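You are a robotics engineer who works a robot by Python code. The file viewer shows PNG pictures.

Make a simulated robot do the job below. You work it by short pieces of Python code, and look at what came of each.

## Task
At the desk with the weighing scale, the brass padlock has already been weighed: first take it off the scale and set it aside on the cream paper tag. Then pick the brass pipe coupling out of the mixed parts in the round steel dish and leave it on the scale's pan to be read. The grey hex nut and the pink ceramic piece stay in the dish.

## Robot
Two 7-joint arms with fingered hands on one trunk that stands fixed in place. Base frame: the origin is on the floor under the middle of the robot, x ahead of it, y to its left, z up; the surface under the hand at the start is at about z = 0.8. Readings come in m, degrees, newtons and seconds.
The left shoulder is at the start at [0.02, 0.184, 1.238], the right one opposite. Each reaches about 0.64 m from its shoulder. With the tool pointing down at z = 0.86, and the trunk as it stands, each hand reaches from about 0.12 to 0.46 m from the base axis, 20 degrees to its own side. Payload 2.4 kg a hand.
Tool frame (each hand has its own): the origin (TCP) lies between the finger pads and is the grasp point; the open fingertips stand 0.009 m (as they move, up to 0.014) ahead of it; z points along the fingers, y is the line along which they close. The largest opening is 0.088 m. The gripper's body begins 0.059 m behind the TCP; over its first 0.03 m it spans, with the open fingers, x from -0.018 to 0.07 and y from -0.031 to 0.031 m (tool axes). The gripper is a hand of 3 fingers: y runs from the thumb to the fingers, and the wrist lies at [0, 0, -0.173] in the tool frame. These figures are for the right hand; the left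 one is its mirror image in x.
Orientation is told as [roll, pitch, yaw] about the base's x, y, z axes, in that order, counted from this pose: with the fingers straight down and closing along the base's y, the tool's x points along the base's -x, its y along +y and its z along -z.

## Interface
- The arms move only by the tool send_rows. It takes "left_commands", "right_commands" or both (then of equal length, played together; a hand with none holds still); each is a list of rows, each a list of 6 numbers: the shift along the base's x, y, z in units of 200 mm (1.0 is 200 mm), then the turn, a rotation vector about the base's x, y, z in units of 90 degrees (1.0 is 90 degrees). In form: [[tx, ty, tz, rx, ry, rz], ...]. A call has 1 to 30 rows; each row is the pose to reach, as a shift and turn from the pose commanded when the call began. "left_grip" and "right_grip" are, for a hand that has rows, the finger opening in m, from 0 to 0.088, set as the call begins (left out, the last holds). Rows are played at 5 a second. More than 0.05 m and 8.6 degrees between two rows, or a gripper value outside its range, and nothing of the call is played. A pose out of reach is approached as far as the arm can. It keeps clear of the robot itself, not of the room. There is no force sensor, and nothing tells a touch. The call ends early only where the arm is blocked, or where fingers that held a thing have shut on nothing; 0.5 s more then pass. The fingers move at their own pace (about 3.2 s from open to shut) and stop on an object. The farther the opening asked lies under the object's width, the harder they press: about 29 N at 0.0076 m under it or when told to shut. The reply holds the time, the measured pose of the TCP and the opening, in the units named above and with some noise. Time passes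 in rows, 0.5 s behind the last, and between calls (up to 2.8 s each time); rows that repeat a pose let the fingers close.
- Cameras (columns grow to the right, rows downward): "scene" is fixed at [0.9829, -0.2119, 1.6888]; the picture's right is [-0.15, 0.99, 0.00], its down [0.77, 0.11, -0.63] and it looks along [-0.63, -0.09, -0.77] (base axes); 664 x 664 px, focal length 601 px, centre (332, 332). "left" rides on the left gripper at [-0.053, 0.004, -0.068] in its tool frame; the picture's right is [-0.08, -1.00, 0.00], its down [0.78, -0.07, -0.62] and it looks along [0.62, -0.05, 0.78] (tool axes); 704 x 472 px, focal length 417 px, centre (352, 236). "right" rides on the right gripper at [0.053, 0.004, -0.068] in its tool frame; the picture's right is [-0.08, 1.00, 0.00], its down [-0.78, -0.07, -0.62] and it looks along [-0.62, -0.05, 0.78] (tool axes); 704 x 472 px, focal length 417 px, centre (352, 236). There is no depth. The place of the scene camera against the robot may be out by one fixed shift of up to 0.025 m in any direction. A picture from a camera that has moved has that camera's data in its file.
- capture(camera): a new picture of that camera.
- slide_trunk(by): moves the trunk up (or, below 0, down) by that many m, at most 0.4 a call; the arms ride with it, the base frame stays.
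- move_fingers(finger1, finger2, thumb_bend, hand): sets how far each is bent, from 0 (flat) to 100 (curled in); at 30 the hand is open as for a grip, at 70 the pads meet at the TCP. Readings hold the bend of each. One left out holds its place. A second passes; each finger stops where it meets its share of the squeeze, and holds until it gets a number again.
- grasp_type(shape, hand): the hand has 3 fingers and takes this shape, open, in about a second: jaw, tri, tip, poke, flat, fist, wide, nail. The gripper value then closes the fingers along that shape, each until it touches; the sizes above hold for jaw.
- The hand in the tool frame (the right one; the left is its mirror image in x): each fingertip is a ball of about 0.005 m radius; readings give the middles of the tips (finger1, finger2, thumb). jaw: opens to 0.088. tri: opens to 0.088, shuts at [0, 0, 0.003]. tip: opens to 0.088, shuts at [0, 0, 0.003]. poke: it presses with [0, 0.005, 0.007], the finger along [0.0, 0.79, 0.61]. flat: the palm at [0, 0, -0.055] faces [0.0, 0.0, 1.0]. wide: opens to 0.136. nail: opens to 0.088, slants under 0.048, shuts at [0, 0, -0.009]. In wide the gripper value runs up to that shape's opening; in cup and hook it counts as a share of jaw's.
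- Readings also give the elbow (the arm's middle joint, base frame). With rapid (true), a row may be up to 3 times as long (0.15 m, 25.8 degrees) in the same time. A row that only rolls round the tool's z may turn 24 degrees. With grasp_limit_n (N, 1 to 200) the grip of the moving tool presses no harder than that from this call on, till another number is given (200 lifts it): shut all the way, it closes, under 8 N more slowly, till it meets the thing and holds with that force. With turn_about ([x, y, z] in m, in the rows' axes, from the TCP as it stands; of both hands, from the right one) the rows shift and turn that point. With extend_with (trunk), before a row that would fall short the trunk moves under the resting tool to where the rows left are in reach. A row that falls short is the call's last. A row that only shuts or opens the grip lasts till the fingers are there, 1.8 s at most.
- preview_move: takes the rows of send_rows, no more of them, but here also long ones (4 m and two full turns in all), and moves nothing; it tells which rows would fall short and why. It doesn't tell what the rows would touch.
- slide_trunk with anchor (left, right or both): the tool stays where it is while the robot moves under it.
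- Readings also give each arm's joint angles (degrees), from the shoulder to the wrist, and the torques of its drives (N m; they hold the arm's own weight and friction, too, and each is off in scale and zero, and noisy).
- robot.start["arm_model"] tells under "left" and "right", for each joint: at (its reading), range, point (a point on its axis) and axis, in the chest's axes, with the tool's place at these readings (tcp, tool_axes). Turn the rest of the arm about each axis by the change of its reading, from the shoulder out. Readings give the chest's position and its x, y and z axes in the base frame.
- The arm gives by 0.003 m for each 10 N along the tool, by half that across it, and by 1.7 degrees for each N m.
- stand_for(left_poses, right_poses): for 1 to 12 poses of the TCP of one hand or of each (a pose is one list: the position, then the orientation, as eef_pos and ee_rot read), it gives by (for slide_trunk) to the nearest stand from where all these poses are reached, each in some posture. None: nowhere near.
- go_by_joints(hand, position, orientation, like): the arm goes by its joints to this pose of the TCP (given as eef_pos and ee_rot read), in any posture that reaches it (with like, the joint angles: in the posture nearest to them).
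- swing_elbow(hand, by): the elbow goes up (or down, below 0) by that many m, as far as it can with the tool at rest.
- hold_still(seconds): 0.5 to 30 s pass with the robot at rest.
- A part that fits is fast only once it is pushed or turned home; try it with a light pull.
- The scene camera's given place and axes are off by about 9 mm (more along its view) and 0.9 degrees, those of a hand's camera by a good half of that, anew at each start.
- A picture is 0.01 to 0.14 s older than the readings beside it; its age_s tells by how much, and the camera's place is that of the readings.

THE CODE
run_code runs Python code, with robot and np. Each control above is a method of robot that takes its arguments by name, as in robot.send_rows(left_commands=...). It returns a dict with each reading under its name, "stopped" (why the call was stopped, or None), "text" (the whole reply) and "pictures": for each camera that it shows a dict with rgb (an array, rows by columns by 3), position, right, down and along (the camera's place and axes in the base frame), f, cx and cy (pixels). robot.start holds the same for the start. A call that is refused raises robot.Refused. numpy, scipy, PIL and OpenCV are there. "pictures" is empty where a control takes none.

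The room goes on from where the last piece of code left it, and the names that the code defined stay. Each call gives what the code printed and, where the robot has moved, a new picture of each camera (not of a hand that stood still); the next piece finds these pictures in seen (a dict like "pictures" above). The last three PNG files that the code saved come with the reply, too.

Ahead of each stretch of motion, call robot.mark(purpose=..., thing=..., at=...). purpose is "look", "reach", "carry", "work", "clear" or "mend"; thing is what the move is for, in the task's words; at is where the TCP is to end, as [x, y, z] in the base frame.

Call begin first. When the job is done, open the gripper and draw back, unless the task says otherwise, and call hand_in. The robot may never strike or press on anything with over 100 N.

Request:
begin()

```text
The code runs in /workdir/runs/start0.
time_s: 0.0
left_eef_pos: [0.3253, -0.0252, 1.175]
left_ee_rot: [0.0, -0.1, 0.1]
left_grip_width: 0.0881
left_shape: jaw
left_bend: [30.0, 30.0, 30.0]
left_fingertips: [[-0.0082, 0.0492, 0.0027], [0.008, 0.0487, 0.0037], [-0.0006, -0.0504, 0.0028]]
left_joint angles: [120.4, 4.4, 76.0, 80.2, 121.8, 85.2, -19.2]
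left_joint torques: [8.14, 1.7, 3.05, -0.13, -0.09, 0.14, 0.04]
left_elbow: [0.2328, 0.1766, 1.3544]
right_eef_pos: [0.1934, -0.294, 1.0879]
right_ee_rot: [-0.1, 0.0, 0.0]
right_grip_width: 0.0878
right_shape: jaw
right_bend: [30.0, 30.0, 30.0]
right_fingertips: [[0.0079, 0.0491, 0.0039], [-0.0085, 0.0499, 0.0039], [0.0006, -0.0497, 0.003]]
right_joint angles: [169.5, 18.4, -27.2, 140.2, -28.0, -24.4, -94.9]
right_joint torques: [2.67, -2.37, 0.53, -0.86, 0.0, -0.02, 0.0]
right_elbow: [0.0841, -0.2716, 1.4508]
trunk travel left (down, up): [-0.451, 0.379]
chest position: [-0.0008, -0.0002, 1.2374]
chest axes: [[1.0, 0.0, -0.0002], [0.0, 1.0, 0.0001], [0.0002, -0.0001, 1.0]]
at 0 s; pictures: scene, right, left
```

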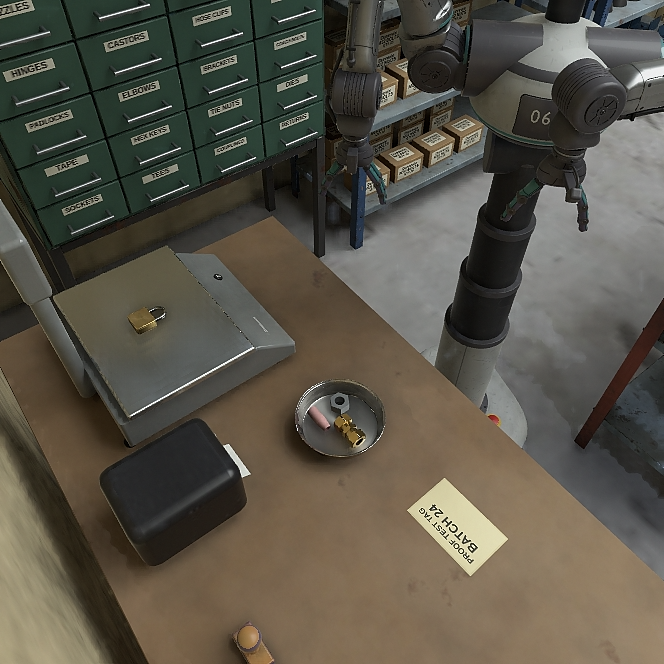

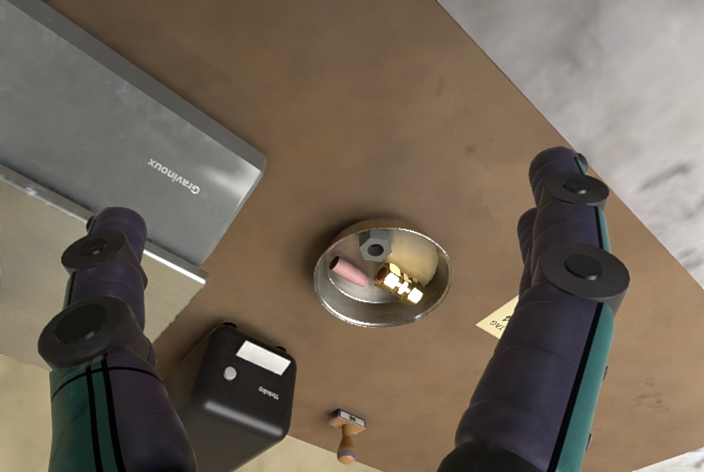

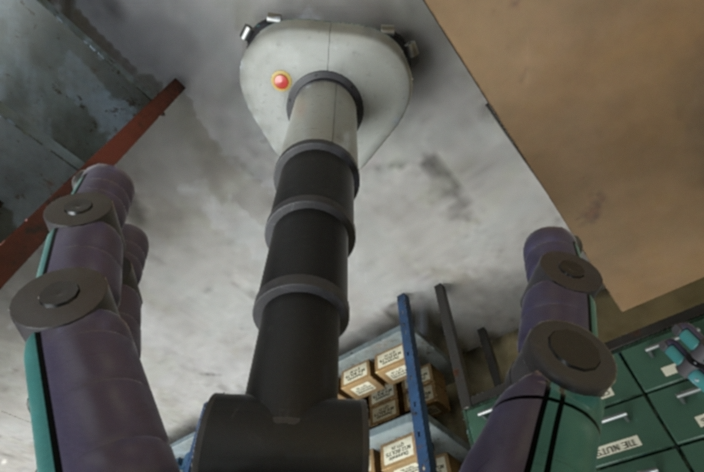

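```python
import numpy as np, cv2, json
from PIL import Image
S=robot.start
print(S.keys())
for k,p in S['pictures'].items():
    print(k,{a:(b if a!='rgb' else b.shape) for a,b in p.items()})
print(S['arm_model'])
def crop(p,box,s,name):
    im=Image.fromarray(p['rgb'].astype(np.uint8)).crop(box)
    im=im.resize((im.width*s,im.height*s),Image.BICUBIC); im.save(name)
P0=S['pictures']
crop(P0['scene'],(280,365,400,475),8,'a.png')
crop(P0['scene'],(105,280,195,360),10,'b.png')
crop(P0['right'],(300,205,465,340),6,'c.png')
```

```text
dict_keys(['stopped', 'text', 'time_s', 'left_eef_pos', 'left_ee_rot', 'left_grip_width', 'left_shape', 'left_bend', 'left_fingertips', 'left_joint angles', 'left_joint torques', 'left_elbow', 'right_eef_pos', 'right_ee_rot', 'right_grip_width', 'right_shape', 'right_bend', 'right_fingertips', 'right_joint angles', 'right_joint torques', 'right_elbow', 'trunk travel left (down, up)', 'chest position', 'chest axes', 'pictures', 'arm_model'])
scene {'position': array([ 0.9829, -0.2119,  1.6888]), 'right': array([-0.1457,  0.9893,  0.    ]), 'down': array([ 0.7653,  0.1127, -0.6337]), 'along': array([-0.6269, -0.0923, -0.7736]), 'f': 600.8, 'cx': 332.0, 'cy': 332.0, 'age_s': 0.124, 'rgb': (664, 664, 3)}
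right {'position': array([ 0.1414, -0.289 ,  1.1566]), 'right': array([ 0.0837,  0.9965, -0.0012]), 'down': array([ 0.7818, -0.0649,  0.6202]), 'along': array([ 0.6178, -0.0528, -0.7845]), 'f': 416.9, 'cx': 352.0, 'cy': 236.0, 'age_s': 0.122, 'rgb': (472, 704, 3)}
left {'position': array([ 0.3757, -0.0203,  1.2443]), 'right': array([ 0.0857, -0.9963,  0.001 ]), 'down': array([-0.7811, -0.0665,  0.6209]), 'along': array([-0.6185, -0.054 , -0.784 ]), 'f': 416.9, 'cx': 352.0, 'cy': 236.0, 'age_s': 0.135, 'rgb': (472, 704, 3)}
{'left': {'at': [120.36, 4.36, 76.01, 80.23, 121.8, 85.21, -19.21], 'range': [[-66.0, 170.0], [-23.0, 147.0], [-147.0, 147.0], [2.0, 144.0], [-164.0, 164.0], [-115.0, 115.0], [-172.0, 172.0]], 'point': [[0.0197, 0.1233, 0.0002], [0.0197, 0.1844, 0.0002], [0.0815, 0.1899, 0.0364], [0.2304, 0.1773, 0.1163], [0.275, 0.1171, 0.1242], [0.3244, -0.0242, 0.1118], [0.3245, -0.0242, 0.0568]], 'axis': [[0.0, -1.0, 0.0001], [-0.5057, 0.0001, 0.8627], [-0.8602, -0.076, -0.5042], [0.4748, 0.2409, -0.8465], [-0.3291, 0.9406, 0.0831], [0.9439, 0.3301, 0.001], [-0.0011, 0.0001, 1.0]], 'slides': [False, False, False, False, False, False, False], 'tcp': [0.3246, -0.0242, -0.0613], 'tool_axes': [[-1.0, -0.0011, -0.0011], [-0.0011, 1.0, -0.0001], [0.0011, -0.0001, -1.0]]}, 'right': {'at': [169.54, 18.45, -27.25, 140.17, -27.96, -24.35, -94.91], 'range': [[-66.0, 170.0], [-23.0, 147.0], [-147.0, 147.0], [2.0, 144.0], [-164.0, 164.0], [-115.0, 115.0], [-172.0, 172.0]], 'point': [[0.0197, -0.1231, 0.0002], [0.0197, -0.1842, 0.0003], [0.0321, -0.2069, 0.0672], [0.0831, -0.2713, 0.2154], [0.1321, -0.2878, 0.1606], [0.1938, -0.2931, 0.0239], [0.1938, -0.2931, -0.0311]], 'axis': [[0.0, -1.0, 0.0001], [0.9834, 0.0, -0.1813], [0.172, -0.3164, 0.9329], [0.5013, 0.8434, 0.1936], [0.4111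, -0.0353, -0.9109], [-0.0858, -0.9963, -0.0002], [0.0003, 0.0001, -1.0]], 'slides': [False, False, False, False, False, False, False], 'tcp': [0.1939, -0.2931, -0.1492], 'tool_axes': [[-1.0, 0.0001, -0.0003], [0.0001, 1.0, 0.0001], [0.0003, 0.0001, -1.0]]}}
at 0 s; pictures: a.png, b.png, c.png
```

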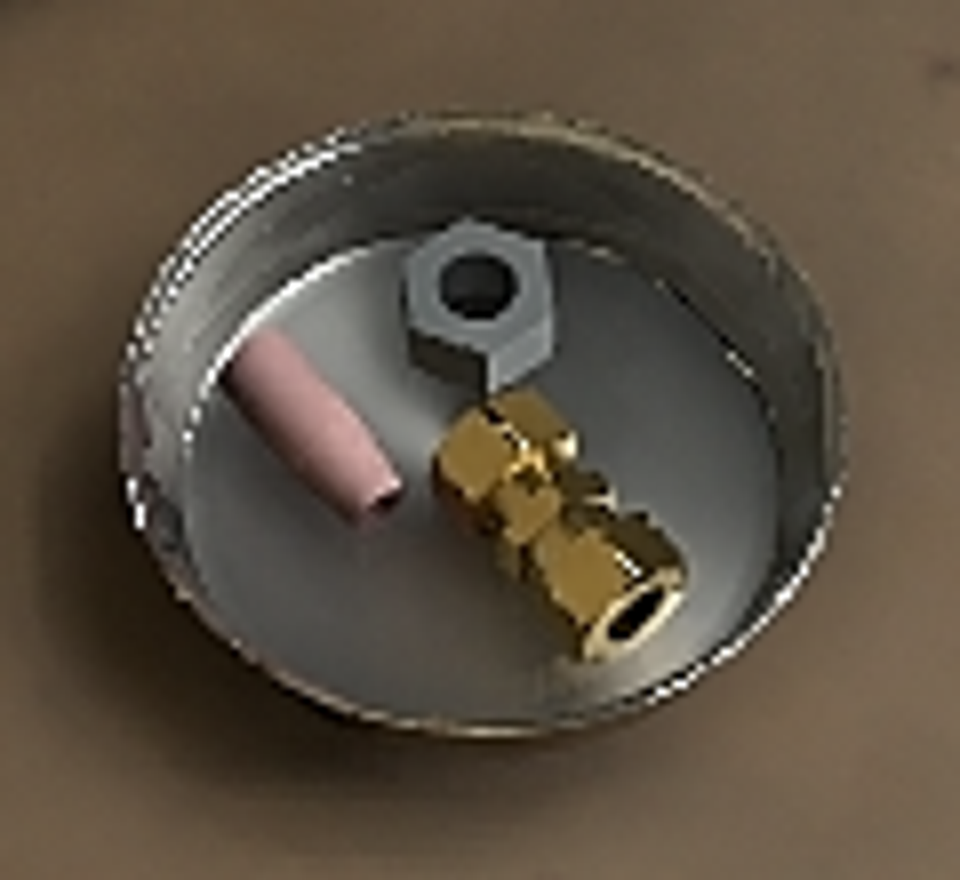

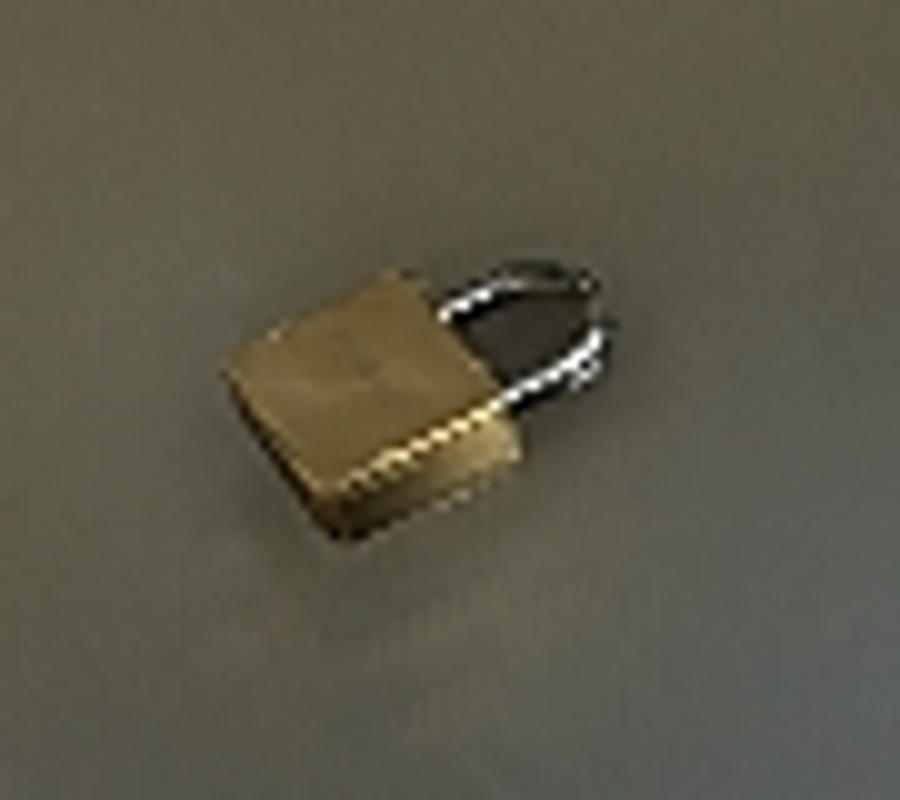

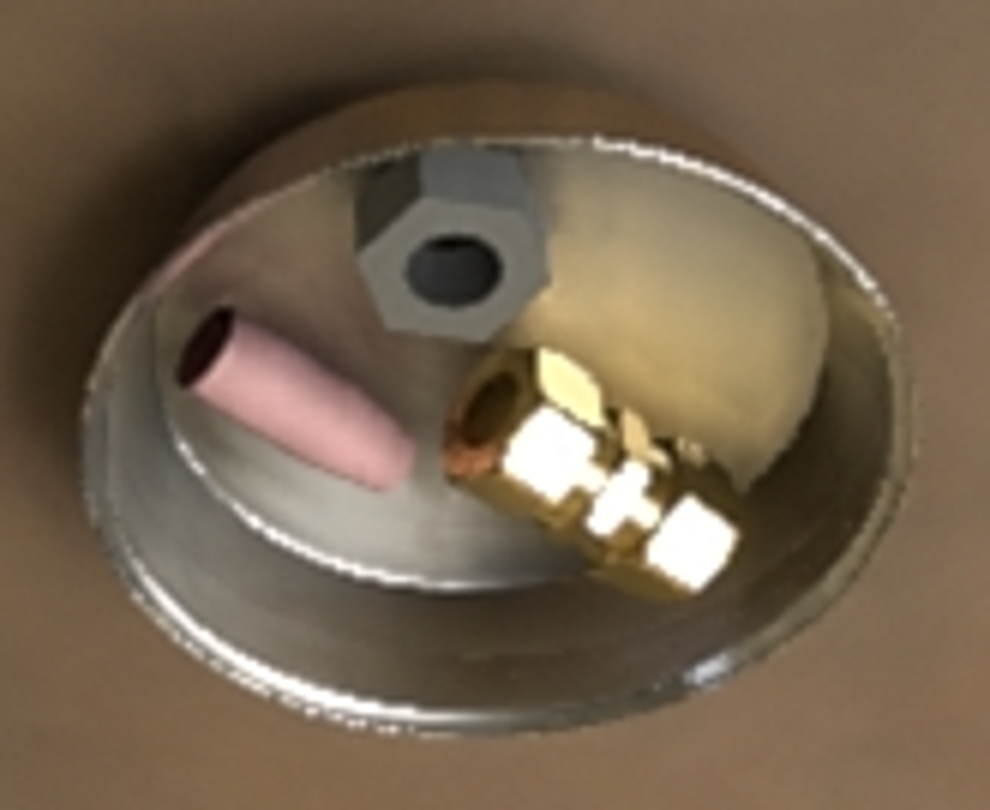

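```python
def ray(p,u,v):
    d=np.array(p['along'])+np.array(p['right'])*(u-p['cx'])/p['f']+np.array(p['down'])*(v-p['cy'])/p['f']
    return np.array(p['position']),d/np.linalg.norm(d)
def onz(p,u,v,z):
    o,d=ray(p,u,v); return o+d*(z-o[2])/d[2]
def proj(p,X):
    r=np.array(X)-p['position']; z=r@p['along']
    return np.array([p['cx']+p['f']*(r@p['right'])/z,p['cy']+p['f']*(r@p['down'])/z])
def tri(*obs):
    A=np.zeros((3,3));b=np.zeros(3);rs=[]
    for p,u,v in obs:
        o,d=ray(p,u,v);M=np.eye(3)-np.outer(d,d);A+=M;b+=M@o;rs.append((o,M))
    X=np.linalg.solve(A,b)
    return X,[float(np.linalg.norm(M@(X-o))) for o,M in rs]
np.set_printoptions(precision=4,suppress=True)
sc,rc,lc=P0['scene'],P0['right'],P0['left']
pairs={'nut hole':((280+478/8,365+286/8),(300+453/6,205+270/6)),
'pink tip':((280+382/8,365+502/8),(300+402/6,205+470/6)),
'pan corner':((254.5,348),(206,273)),
'scale corner':((294.5,344),(266,160)),
'tag corner':((406.5,510),(476,324)),
'stamp knob':((248,637),(346,455)),
}
for k,(a,b) in pairs.items(): print(k,*tri((sc,*a),(rc,*b)))
print('table corner',*tri((sc,272.5,215.5),(lc,622,311)))
for z in (0.78,0.8,0.82):
    print(z,[onz(sc,*q,z) for q in [(406.5,510),(444,477),(508,539),(471,576)]], onz(sc,340,424,z))
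for z in (0.86,0.88,0.9): print(z,onz(sc,141.5,318,z))
crop(sc,(0,200,332,480),3,'a.png')
crop(sc,(390,460,530,590),6,'b.png')
crop(rc,(0,0,352,472),3,'c.png')
```

```text
nut hole [ 0.4271 -0.2844  0.8198] [0.004066964318971677, 0.0040669643189714675]
pink tip [ 0.4798 -0.2969  0.8156] [0.0037472346972084116, 0.0037472346972086553]
pan corner [ 0.3846 -0.4359  0.8863] [0.0037304678301114096, 0.003730467830111532]
scale corner [ 0.3146 -0.3812  0.8171] [0.0010162829379490746, 0.0010162829379490575]
tag corner [ 0.5932 -0.1563  0.7909] [0.004020305208615843, 0.0040203052086158104]
stamp knob [ 0.8165 -0.3498  0.8543] [0.005752478629212533, 0.0057524786292124635]
table corner [-0.1091 -0.5156  0.7679] [0.009919637446294597, 0.00991963744629459]
0.78 [array([ 0.5875, -0.1516,  0.78  ]), array([ 0.5225, -0.0949,  0.78  ]), array([0.611 , 0.0046, 0.78  ]), array([ 0.6745, -0.0512,  0.78  ])] [ 0.4488 -0.2765  0.78  ]
0.8 [array([ 0.5962, -0.1529,  0.8   ]), array([ 0.5327, -0.0974,  0.8   ]), array([ 0.6192, -0.0001,  0.8   ]), array([ 0.6813, -0.0547,  0.8   ])] [ 0.4606 -0.2751  0.8   ]
0.82 [array([ 0.6049, -0.1543,  0.82  ]), array([ 0.5428, -0.1   ,  0.82  ]), array([ 0.6274, -0.0049,  0.82  ]), array([ 0.6881, -0.0582,  0.82  ])] [ 0.4723 -0.2736  0.82  ]
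0.86 [ 0.3292 -0.6582  0.86  ]
0.88 [ 0.345  -0.6474  0.88  ]
0.9 [ 0.3607 -0.6366  0.9   ]
at 0 s; pictures: a.png, b.png, c.png
```

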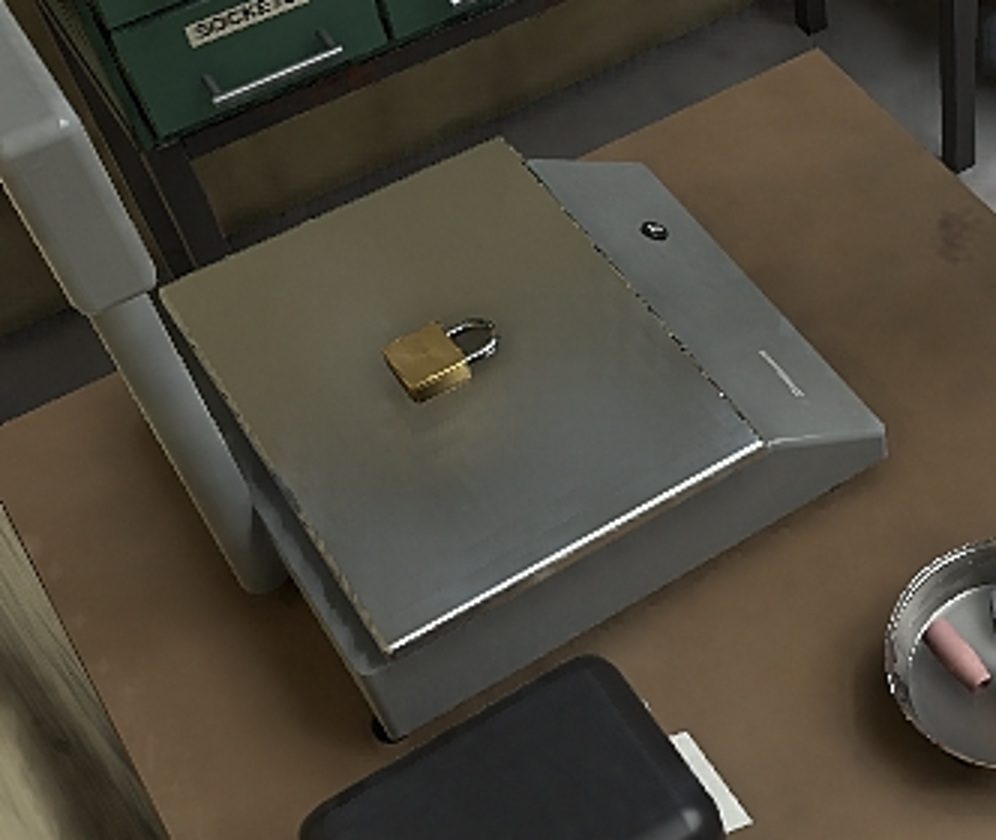

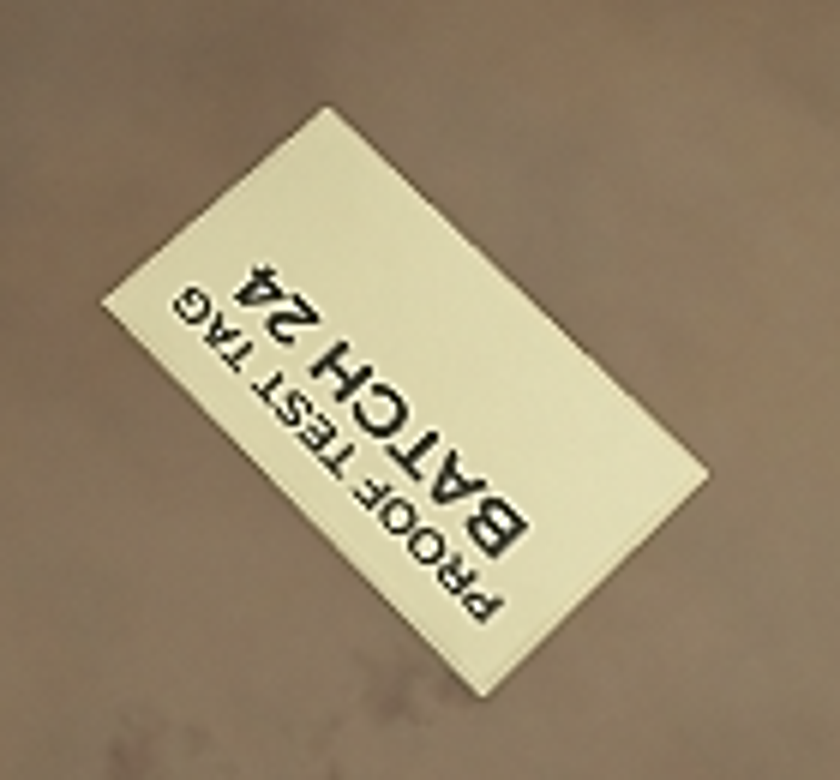

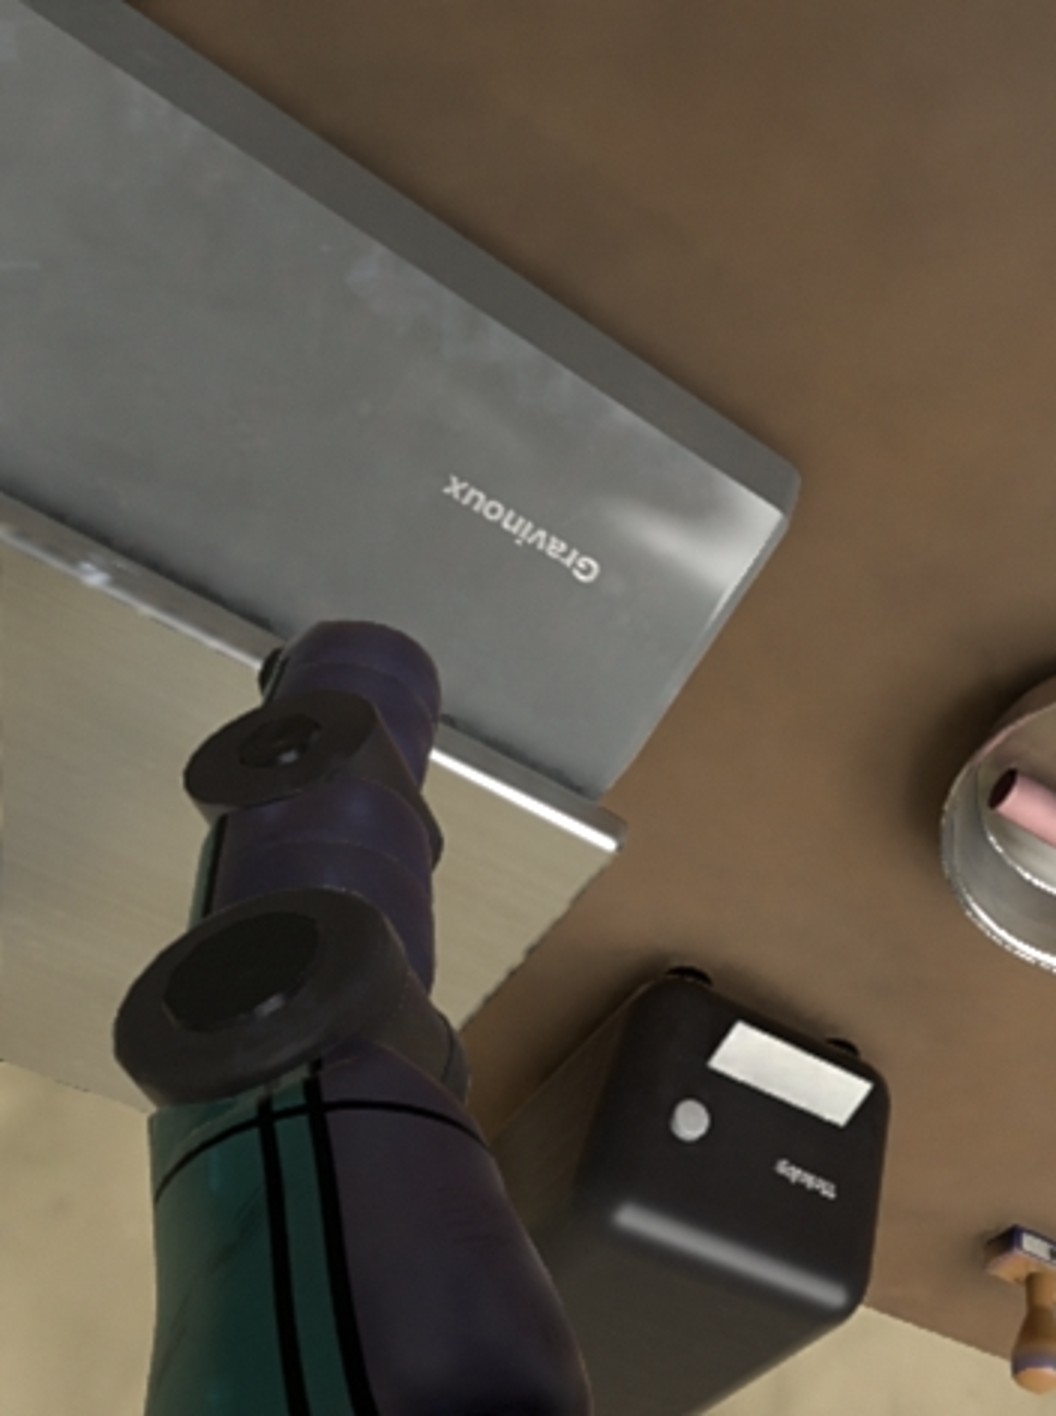

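```python
from scipy.spatial.transform import Rotation as Rot, Slerp
R0=np.diag([-1.,1,-1])
def Rm(rpy): return Rot.from_euler('xyz',rpy,degrees=True).as_matrix()@R0
def rpy(R): return Rot.from_matrix(R@R0.T).as_euler('xyz',degrees=True)
pl=[onz(sc,105+u/10,280+v/10,0.899) for u,v in [(220,365),(395,268),(505,400),(320,502)]]
print('padlock',np.array(pl),np.mean(pl,0),[np.linalg.norm(pl[i]-pl[i-1]) for i in range(4)])
d=(pl[0]+pl[3]-pl[1]-pl[2]);print('az',np.degrees(np.arctan2(d[1],d[0])))
pan=[onz(sc,u/3,200+v/3,0.886) for u,v in [(160,290),(500,137),(762,441),(390,651)]]
print('pan',np.array(pan),np.mean(pan,0),[np.linalg.norm(pan[i]-pan[i-1]) for i in range(4)])
a=onz(rc,300+492/6,205+408/6,0.806);b=onz(sc,280+637/8,365+615/8,0.806);print(a,b)
for th in (30,35,38,40,42,45,50):
    out=[]
    for ps in ([[0.358,-0.635,0.896,0,th,127]],[[0.587,-0.093,0.802,0,th,189-360]],[[0.575,-0.093,0.802,0,th,189-360]],[[0.358,-0.635,0.896,0,th,127],[0.58,-0.093,0.802,0,th,189-360]]):
        r=robot.stand_for(right_poses=ps); out.append(r.get('by'))
    print(th,out)
print(r)
```

```text
padlock [[ 0.3603 -0.6633  0.899 ]
 [ 0.3342 -0.6409  0.899 ]
 [ 0.3608 -0.6117  0.899 ]
 [ 0.3873 -0.6353  0.899 ]] [ 0.3607 -0.6378  0.899 ] [np.float64(0.03887562626749772), np.float64(0.03435155343986373), np.float64(0.03948112251581512), np.float64(0.03556202779956569)]
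az -41.152882236624016
pan [[ 0.324  -0.82    0.886 ]
 [ 0.1634 -0.6597  0.886 ]
 [ 0.384  -0.4335  0.886 ]
 [ 0.5461 -0.5922  0.886 ]] [ 0.3544 -0.6264  0.886 ] [np.float64(0.3181790191009852), np.float64(0.22697038645137352), np.float64(0.3160268757176859), np.float64(0.22686991763490327)]
[ 0.4745 -0.2827  0.806 ] [ 0.493  -0.2379  0.806 ]
30 [None, None, None, None]
35 [None, None, None, None]
38 [None, None, None, None]
40 [None, None, None, None]
42 [None, None, None, None]
45 [None, None, None, None]
50 [-0.2, None, -0.3, -0.3]
{'stopped': None, 'text': 'by: -0.3', 'by': -0.3, 'pictures': {}}
at 0 s; pictures: scene
```

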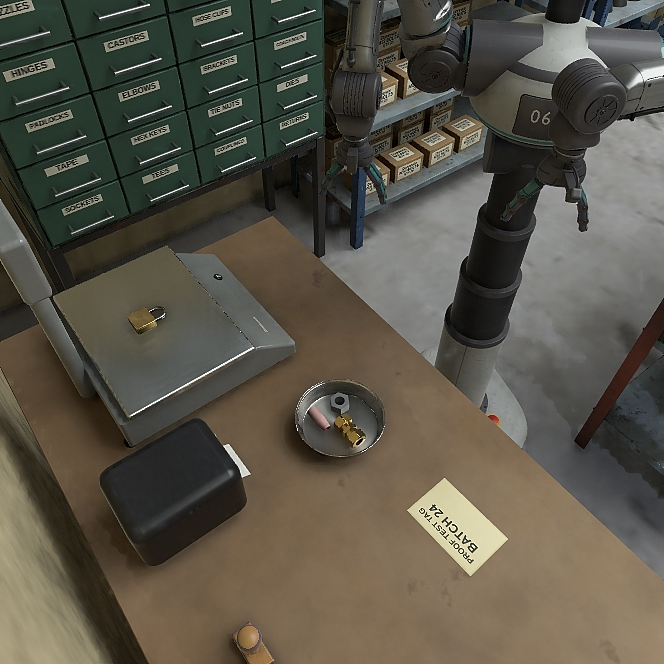

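```python
def avg(cam,n=6):
    ps=[robot.capture(camera=cam)['pictures'][cam] for _ in range(n)]
    p=dict(ps[0]); p['rgb']=np.mean([q['rgb'].astype(float) for q in ps],0)
    for k in ('position','right','down','along'): p[k]=np.mean([q[k] for q in ps],0)
    return p
sc=avg('scene',8); rc=avg('right'); lc=avg('left')
def cropm(p,box,s,name,pts=(),g=1.0):
    a=(255*(p['rgb']/255.)**g).clip(0,255).astype(np.uint8)
    im=Image.fromarray(a).crop(box); im=np.array(im.resize((im.width*s,im.height*s),Image.BICUBIC))
    for q in pts:
        cv2.drawMarker(im,(int(round((q[0]-box[0])*s)),int(round((q[1]-box[1])*s))),(255,0,0),cv2.MARKER_CROSS,12,1)
    Image.fromarray(im).save(name)
def tips(r,h): return np.array(r[h+'_eef_pos'])+np.array(r[h+'_fingertips'])@Rm(r[h+'_ee_rot']).T
tr=[proj(sc,x) for x in tips(S,'right')]; tl=[proj(sc,x) for x in tips(S,'left')]
print(tr,tl)
cropm(sc,(305,110,405,215),9,'a.png',tr,0.7); cropm(sc,(490,140,605,245),9,'b.png',tl,0.7)
def rows_to(p0,Ra,poses):
    return [list((np.array(p)-p0)/0.2)+list(Rot.from_matrix(R@Ra.T).as_rotvec(degrees=True)/90) for p,R in poses]
p0=np.array(S['right_eef_pos'])
r=robot.preview_move(right_commands=rows_to(p0,R0,[([0.02+d*0.6,-0.184-d*0.8,1.065],R0) for d in (0.3,0.4,0.43,0.44,0.445,0.45,0.455,0.46,0.465,0.47,0.48)]))
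print(r)
```

```text
[array([383.6887, 189.2661]), array([383.2463, 195.635 ]), array([322.5821, 185.9709])] [array([583.0695, 222.4212]), array([580.9871, 215.0255]), array([505.3898, 211.67  ])]
{'stopped': None, 'text': 'right hand would fall short: row 10, 11 (row 10: the arm is stretched; short by 0.007 m and 0.0 degrees; no clear posture reaches the last pose from here; it does with the tool turned by [-30.0, 0.0, 0.0] degrees about the base axes; with extend_with the robot looks for a place from which the rows are in reach)\nright fingertips at the last pose, as now bent (base frame): [[0.301, -0.518, 1.061], [0.317, -0.518, 1.061], [0.309, -0.617, 1.062]]', 'right hand would fall short': 'row 10, 11 (row 10: the arm is stretched; short by 0.007 m and 0.0 degrees; no clear posture reaches the last pose from here; it does with the tool turned by [-30.0, 0.0, 0.0] degrees about the base axes; with extend_with the robot looks for a place from which the rows are in reach)', 'right fingertips at the last pose, as now bent (base frame)': [[0.301, -0.518, 1.061], [0.317, -0.518, 1.061], [0.309, -0.617, 1.062]], 'pictures': {}}
at 0 s; pictures: scene, a.png, b.png
```

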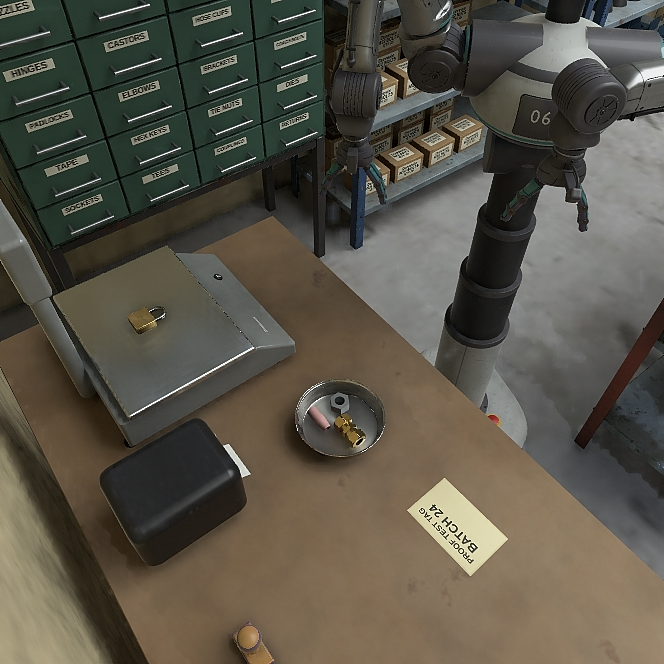

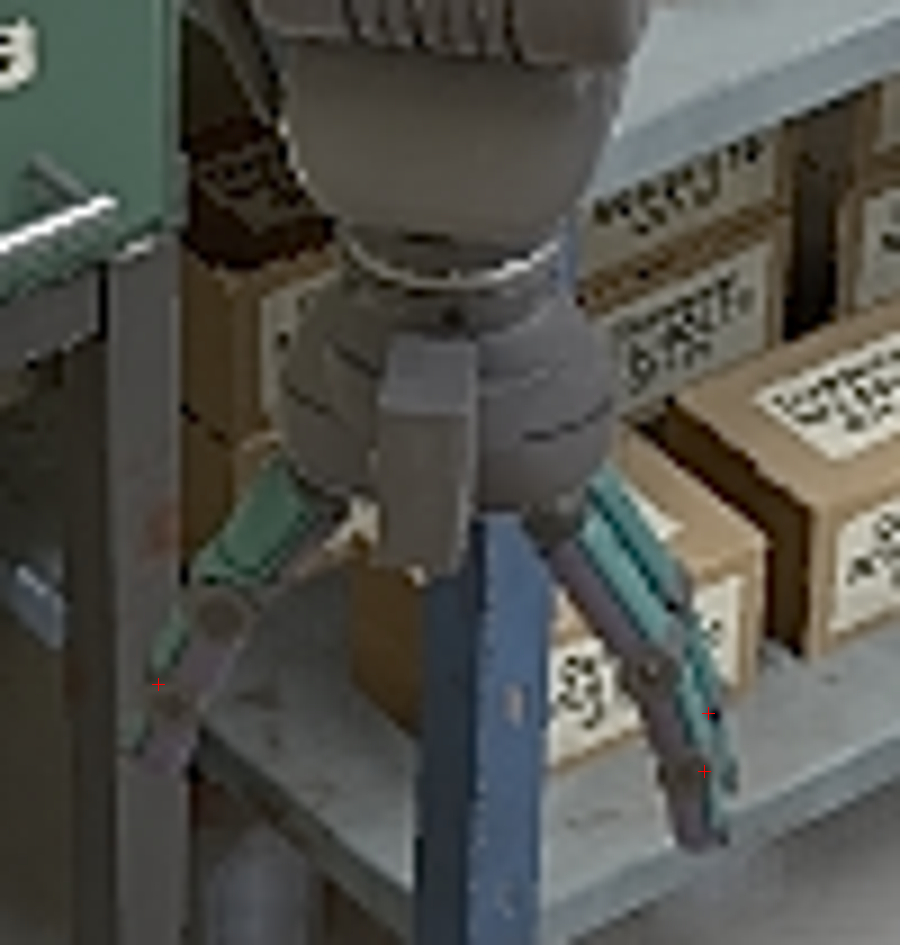

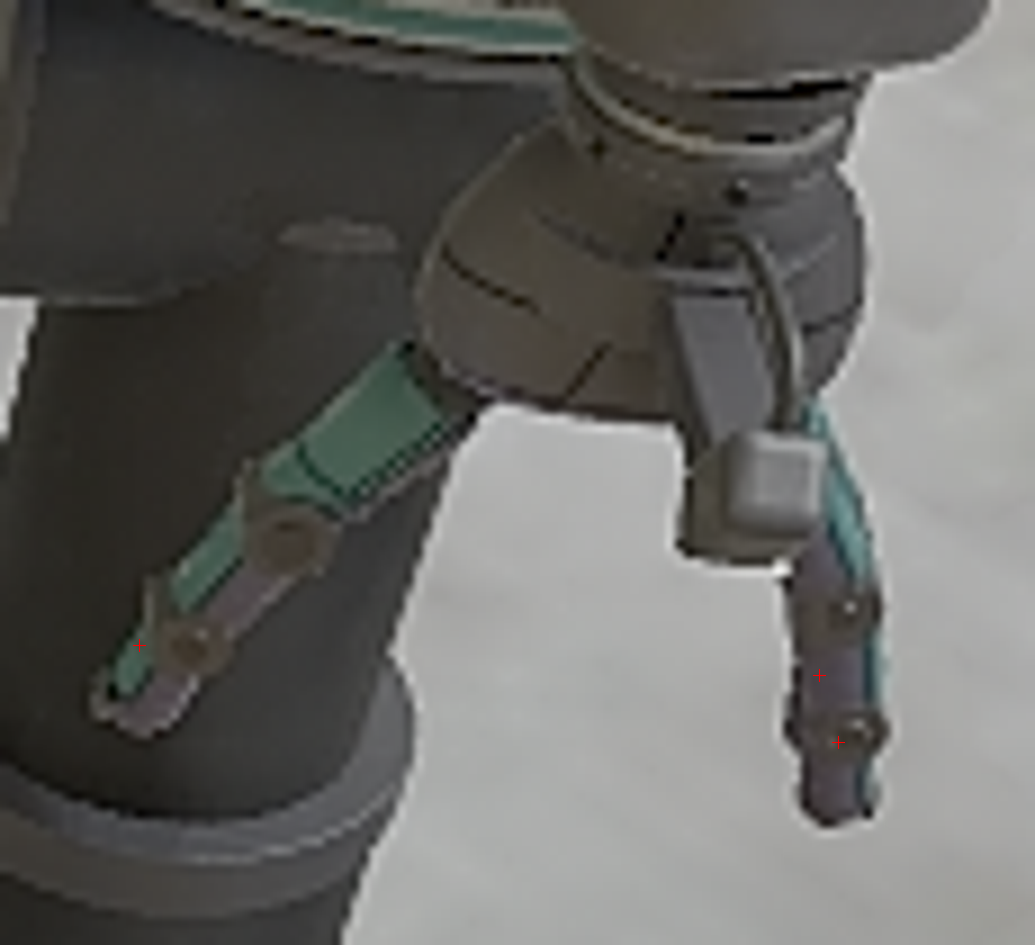

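```python
def sheet(items,name,h=12,s=12,g=0.8,cols=4):
    tiles=[]
    for lab,p,(u,v) in items:
        a=(255*(p['rgb']/255.)**g).clip(0,255).astype(np.uint8)
        # continuous coords: pixel i covers [i,i+1]
        M=np.array([[1/s,0,u-h-0.5+0.5/s],[0,1/s,v-h-0.5+0.5/s]])
        t=cv2.warpAffine(a,M,(2*h*s,2*h*s),flags=cv2.INTER_CUBIC|cv2.WARP_INVERSE_MAP)
        cv2.drawMarker(t,(h*s,h*s),(255,0,0),cv2.MARKER_CROSS,10,1)
        cv2.putText(t,lab,(4,14),cv2.FONT_HERSHEY_SIMPLEX,0.45,(0,255,255),1)
        tiles.append(t)
    while len(tiles)%cols: tiles.append(np.zeros_like(tiles[0]))
    Image.fromarray(np.vstack([np.hstack(tiles[i:i+cols]) for i in range(0,len(tiles),cols)])).save(name)
pairs={'nut':((339.75,400.75),(375.5,250)),
'pan':((254,347),(205.5,282)),
'scale':((294.5,341.5),(262,172)),
'tag':((406.7,510.2),(476,324)),
'knob':((248,637),(346,455)),
'paperA':((250.5,474.3),(291,361.5)),
'paperB':((229,444),(245.5,340)),
}
it=[]
for k,(a,b) in pairs.items(): it+=[(k,sc,a),(k,rc,b)]
it+=[('tc',sc,(272.7,215.7)),('tc',lc,(622,311))]
sheet(it,'a.png')
cropm(rc,(0,0,704,472),2,'b.png',[proj(rc,x) for x in tips(S,'right')],0.7)
cropm(sc,(115,290,180,350),14,'c.png')
```

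```text
at 0 s; pictures: a.png, b.png, c.png
```

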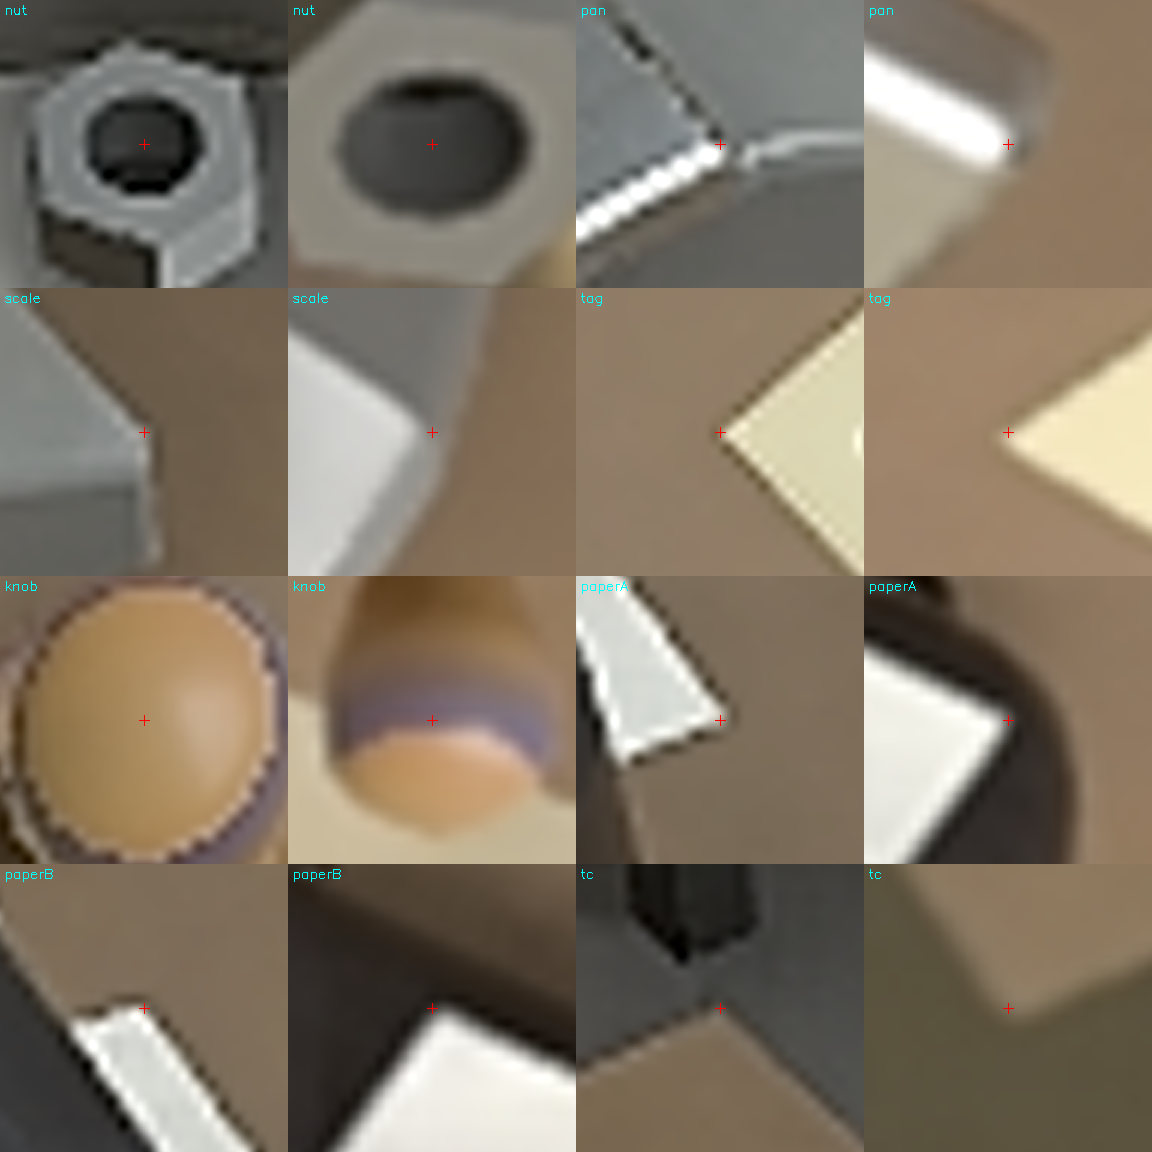

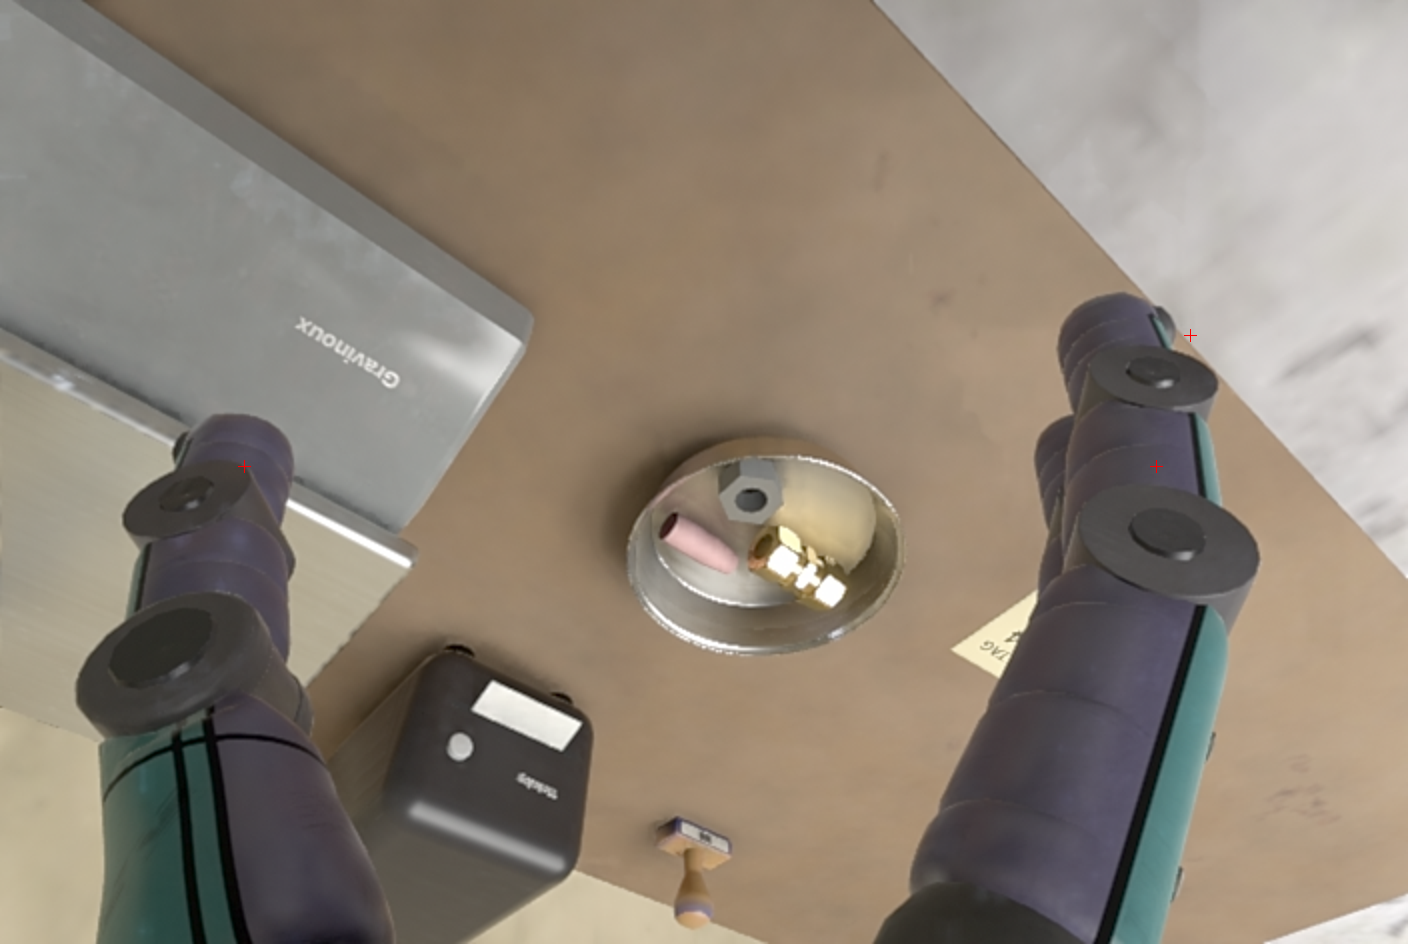

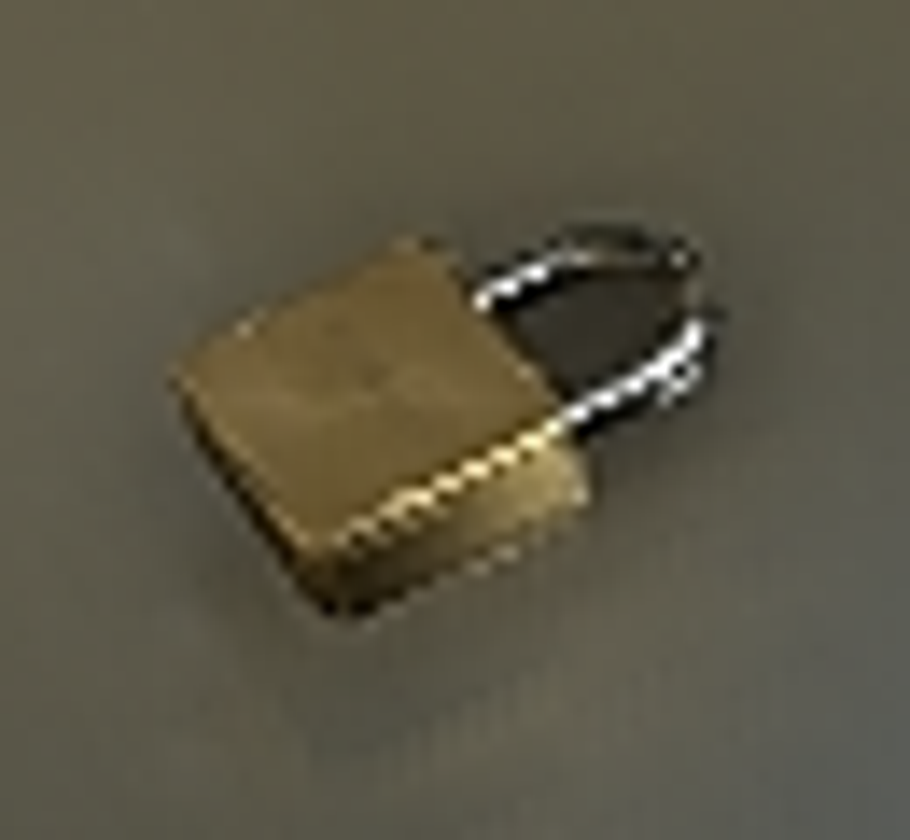

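```python
from scipy.optimize import least_squares
def axes(p): 
    M=np.array([p['right'],p['down'],p['along']]).T; U,_,V=np.linalg.svd(M); return U@V
def corr(p,d):
    M=axes(p); q=dict(p); q['position']=np.array(p['position'])+M@d[:3]
    M2=M@Rot.from_rotvec(d[3:6]).as_matrix(); q['right'],q['down'],q['along']=M2.T; return q
V={'s0':('scene',sc),'r0':('right',rc),'l0':('left',lc)}
nomR=np.array([[0.008,0.049,0.003],[-0.008,0.049,0.003],[0,-0.05,0.003]]); nomL=nomR*[-1,1,1]
TR=np.array([0.1936,-0.2936,1.088])+nomR@R0.T; TL=np.array([0.3245,-0.0247,1.1755])+nomL@R0.T
print(rc['position'],lc['position'])
known=[('s0',TR[1],(305+700/9,110+828/9),0.7),('s0',TR[2],(305+160/9,110+750/9),0.7),('s0',TL[0],(490+838/9,140+797/9),0.7),('s0',TL[2],(490+138/9,140+700/9),0.7),
('r0',TR[0],(557.5,174),5),('r0',TR[1],(545,234),7),('r0',TR[2],(120,231),5)]
obs=[('s0','nut',(339.75,400.75),.5),('r0','nut',(375.6,250),.5),
('s0','pan',(253.6,347.2),.8),('r0','pan',(204.5,283),1.2),
('s0','scale',(294,342.5),1.2),('r0','scale',(261,172.5),1.5),
('s0','tagA',(406.7,510.4),.5),('r0','tagA',(475.3,324.4),.5),
('s0','papA',(251.3,474.5),.5),('r0','papA',(291.6,361.2),.5),
('s0','papB',(228.8,443.3),.5),('r0','papB',(245.8,339.6),.5),
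('s0','tc',(272.5,215.5),.6),('l0','tc',(622.3,312.8),.7)]
same_z=[('tagA','tc',0.0005,0.001)]
def BA(verbose=True):
    names=sorted({o[1] for o in obs})
    X0=[tri(*[(V[o[0]][1],*o[2]) for o in obs if o[1]==n])[0] for n in names]
    hv=[k for k in V if V[k][0]!='scene']
    def unpack(x):
        D={'scene':x[:6],'right':x[6:12],'left':x[12:18]}
        E=dict(zip(hv,x[18:18+6*len(hv)].reshape(-1,6)))
        C={k:corr(p,D[c]+E.get(k,0)) for k,(c,p) in V.items()}
        return D,C,dict(zip(names,x[18+6*len(hv):].reshape(-1,3))),E
    def res(x):
        D,C,X,E=unpack(x); r=[]
        r+=list(D['scene']/[.012,.012,.016,.011,.011,.011])
        for h in('right','left'): r+=list(D[h]/[.0035,.0035,.006,.006,.006,.006])
        for e in E.values(): r+=list(e/[.0005,.0005,.0005,.0012,.0012,.0012])
        for v,P,uv,s in known: r+=list((proj(C[v],P)-uv)/s)
        for v,n,uv,s in obs: r+=list((proj(C[v],X[n])-uv)/s)
        for a,b,dz,s in same_z: r.append((X[a][2]-X[b][2]-dz)/s)
        return np.array(r)
    so=least_squares(res,np.r_[np.zeros(18+6*len(hv)),np.ravel(X0)],x_scale=0.01)
    D,C,X,E=unpack(so.x); sd=np.sqrt(np.diag(np.linalg.inv(so.jac.T@so.jac)))
    if verbose:
        print('cost',so.cost)
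        for i,k in enumerate(D): print(k,D[k],sd[6*i:6*i+6])
        o=18+6*len(hv)
        for i,n in enumerate(names): print(n,X[n],sd[o+3*i:o+3+3*i],[tuple(np.round(proj(C[v],X[n])-uv,1).tolist()) for v,m,uv,s in obs if m==n])
        print([tuple(np.round(proj(C[v],P)-uv,1).tolist()) for v,P,uv,s in known])
    return D,C,X
D,C,X=BA()
cropm(lc,(0,0,704,472),2,'b.png',[proj(lc,x) for x in TL],0.7)
```

```text
[ 0.1414 -0.289   1.1566] [ 0.3757 -0.0203  1.2443]
cost 6.425849441336097
scene [-0.0054 -0.0004 -0.0007  0.011   0.005   0.0033] [0.0059 0.0053 0.0032 0.0055 0.0059 0.0039]
right [ 0.0039  0.0007 -0.0069  0.0022  0.0035 -0.0028] [0.001  0.001  0.0013 0.0055 0.0042 0.0051]
left [ 0.0031 -0.0026 -0.0046  0.0045  0.008  -0.0044] [0.0032 0.003  0.0053 0.0049 0.0046 0.0055]
nut [ 0.4197 -0.2823  0.8294] [0.0017 0.0014 0.0022] [(-0.1, -0.0), (0.1, -0.0)]
pan [ 0.383  -0.4328  0.9033] [0.0017 0.0017 0.0022] [(0.1, 0.1), (-0.2, 0.0)]
papA [ 0.5822 -0.397   0.8452] [0.0019 0.002  0.0027] [(0.1, 0.0), (-0.1, 0.0)]
papB [ 0.5347 -0.4445  0.8454] [0.0019 0.002  0.0026] [(0.0, 0.0), (-0.0, 0.0)]
scale [ 0.3138 -0.3793  0.8401] [0.002  0.0018 0.0031] [(0.5, 0.2), (-0.4, 0.1)]
tagA [ 0.5856 -0.1553  0.7987] [0.0022 0.0018 0.0029] [(-0.2, 0.1), (0.1, -0.1)]
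tc [-0.0851 -0.5052  0.798 ] [0.0049 0.0032 0.0031] [(0.2, -0.3), (0.2, -0.2)]
[(-0.1, 0.0), (-0.4, 0.2), (-0.4, -0.1), (0.6, -0.1), (1.2, -0.1), (-1.7, -0.6), (1.2, 1.9)]
at 0 s; pictures: b.png
```

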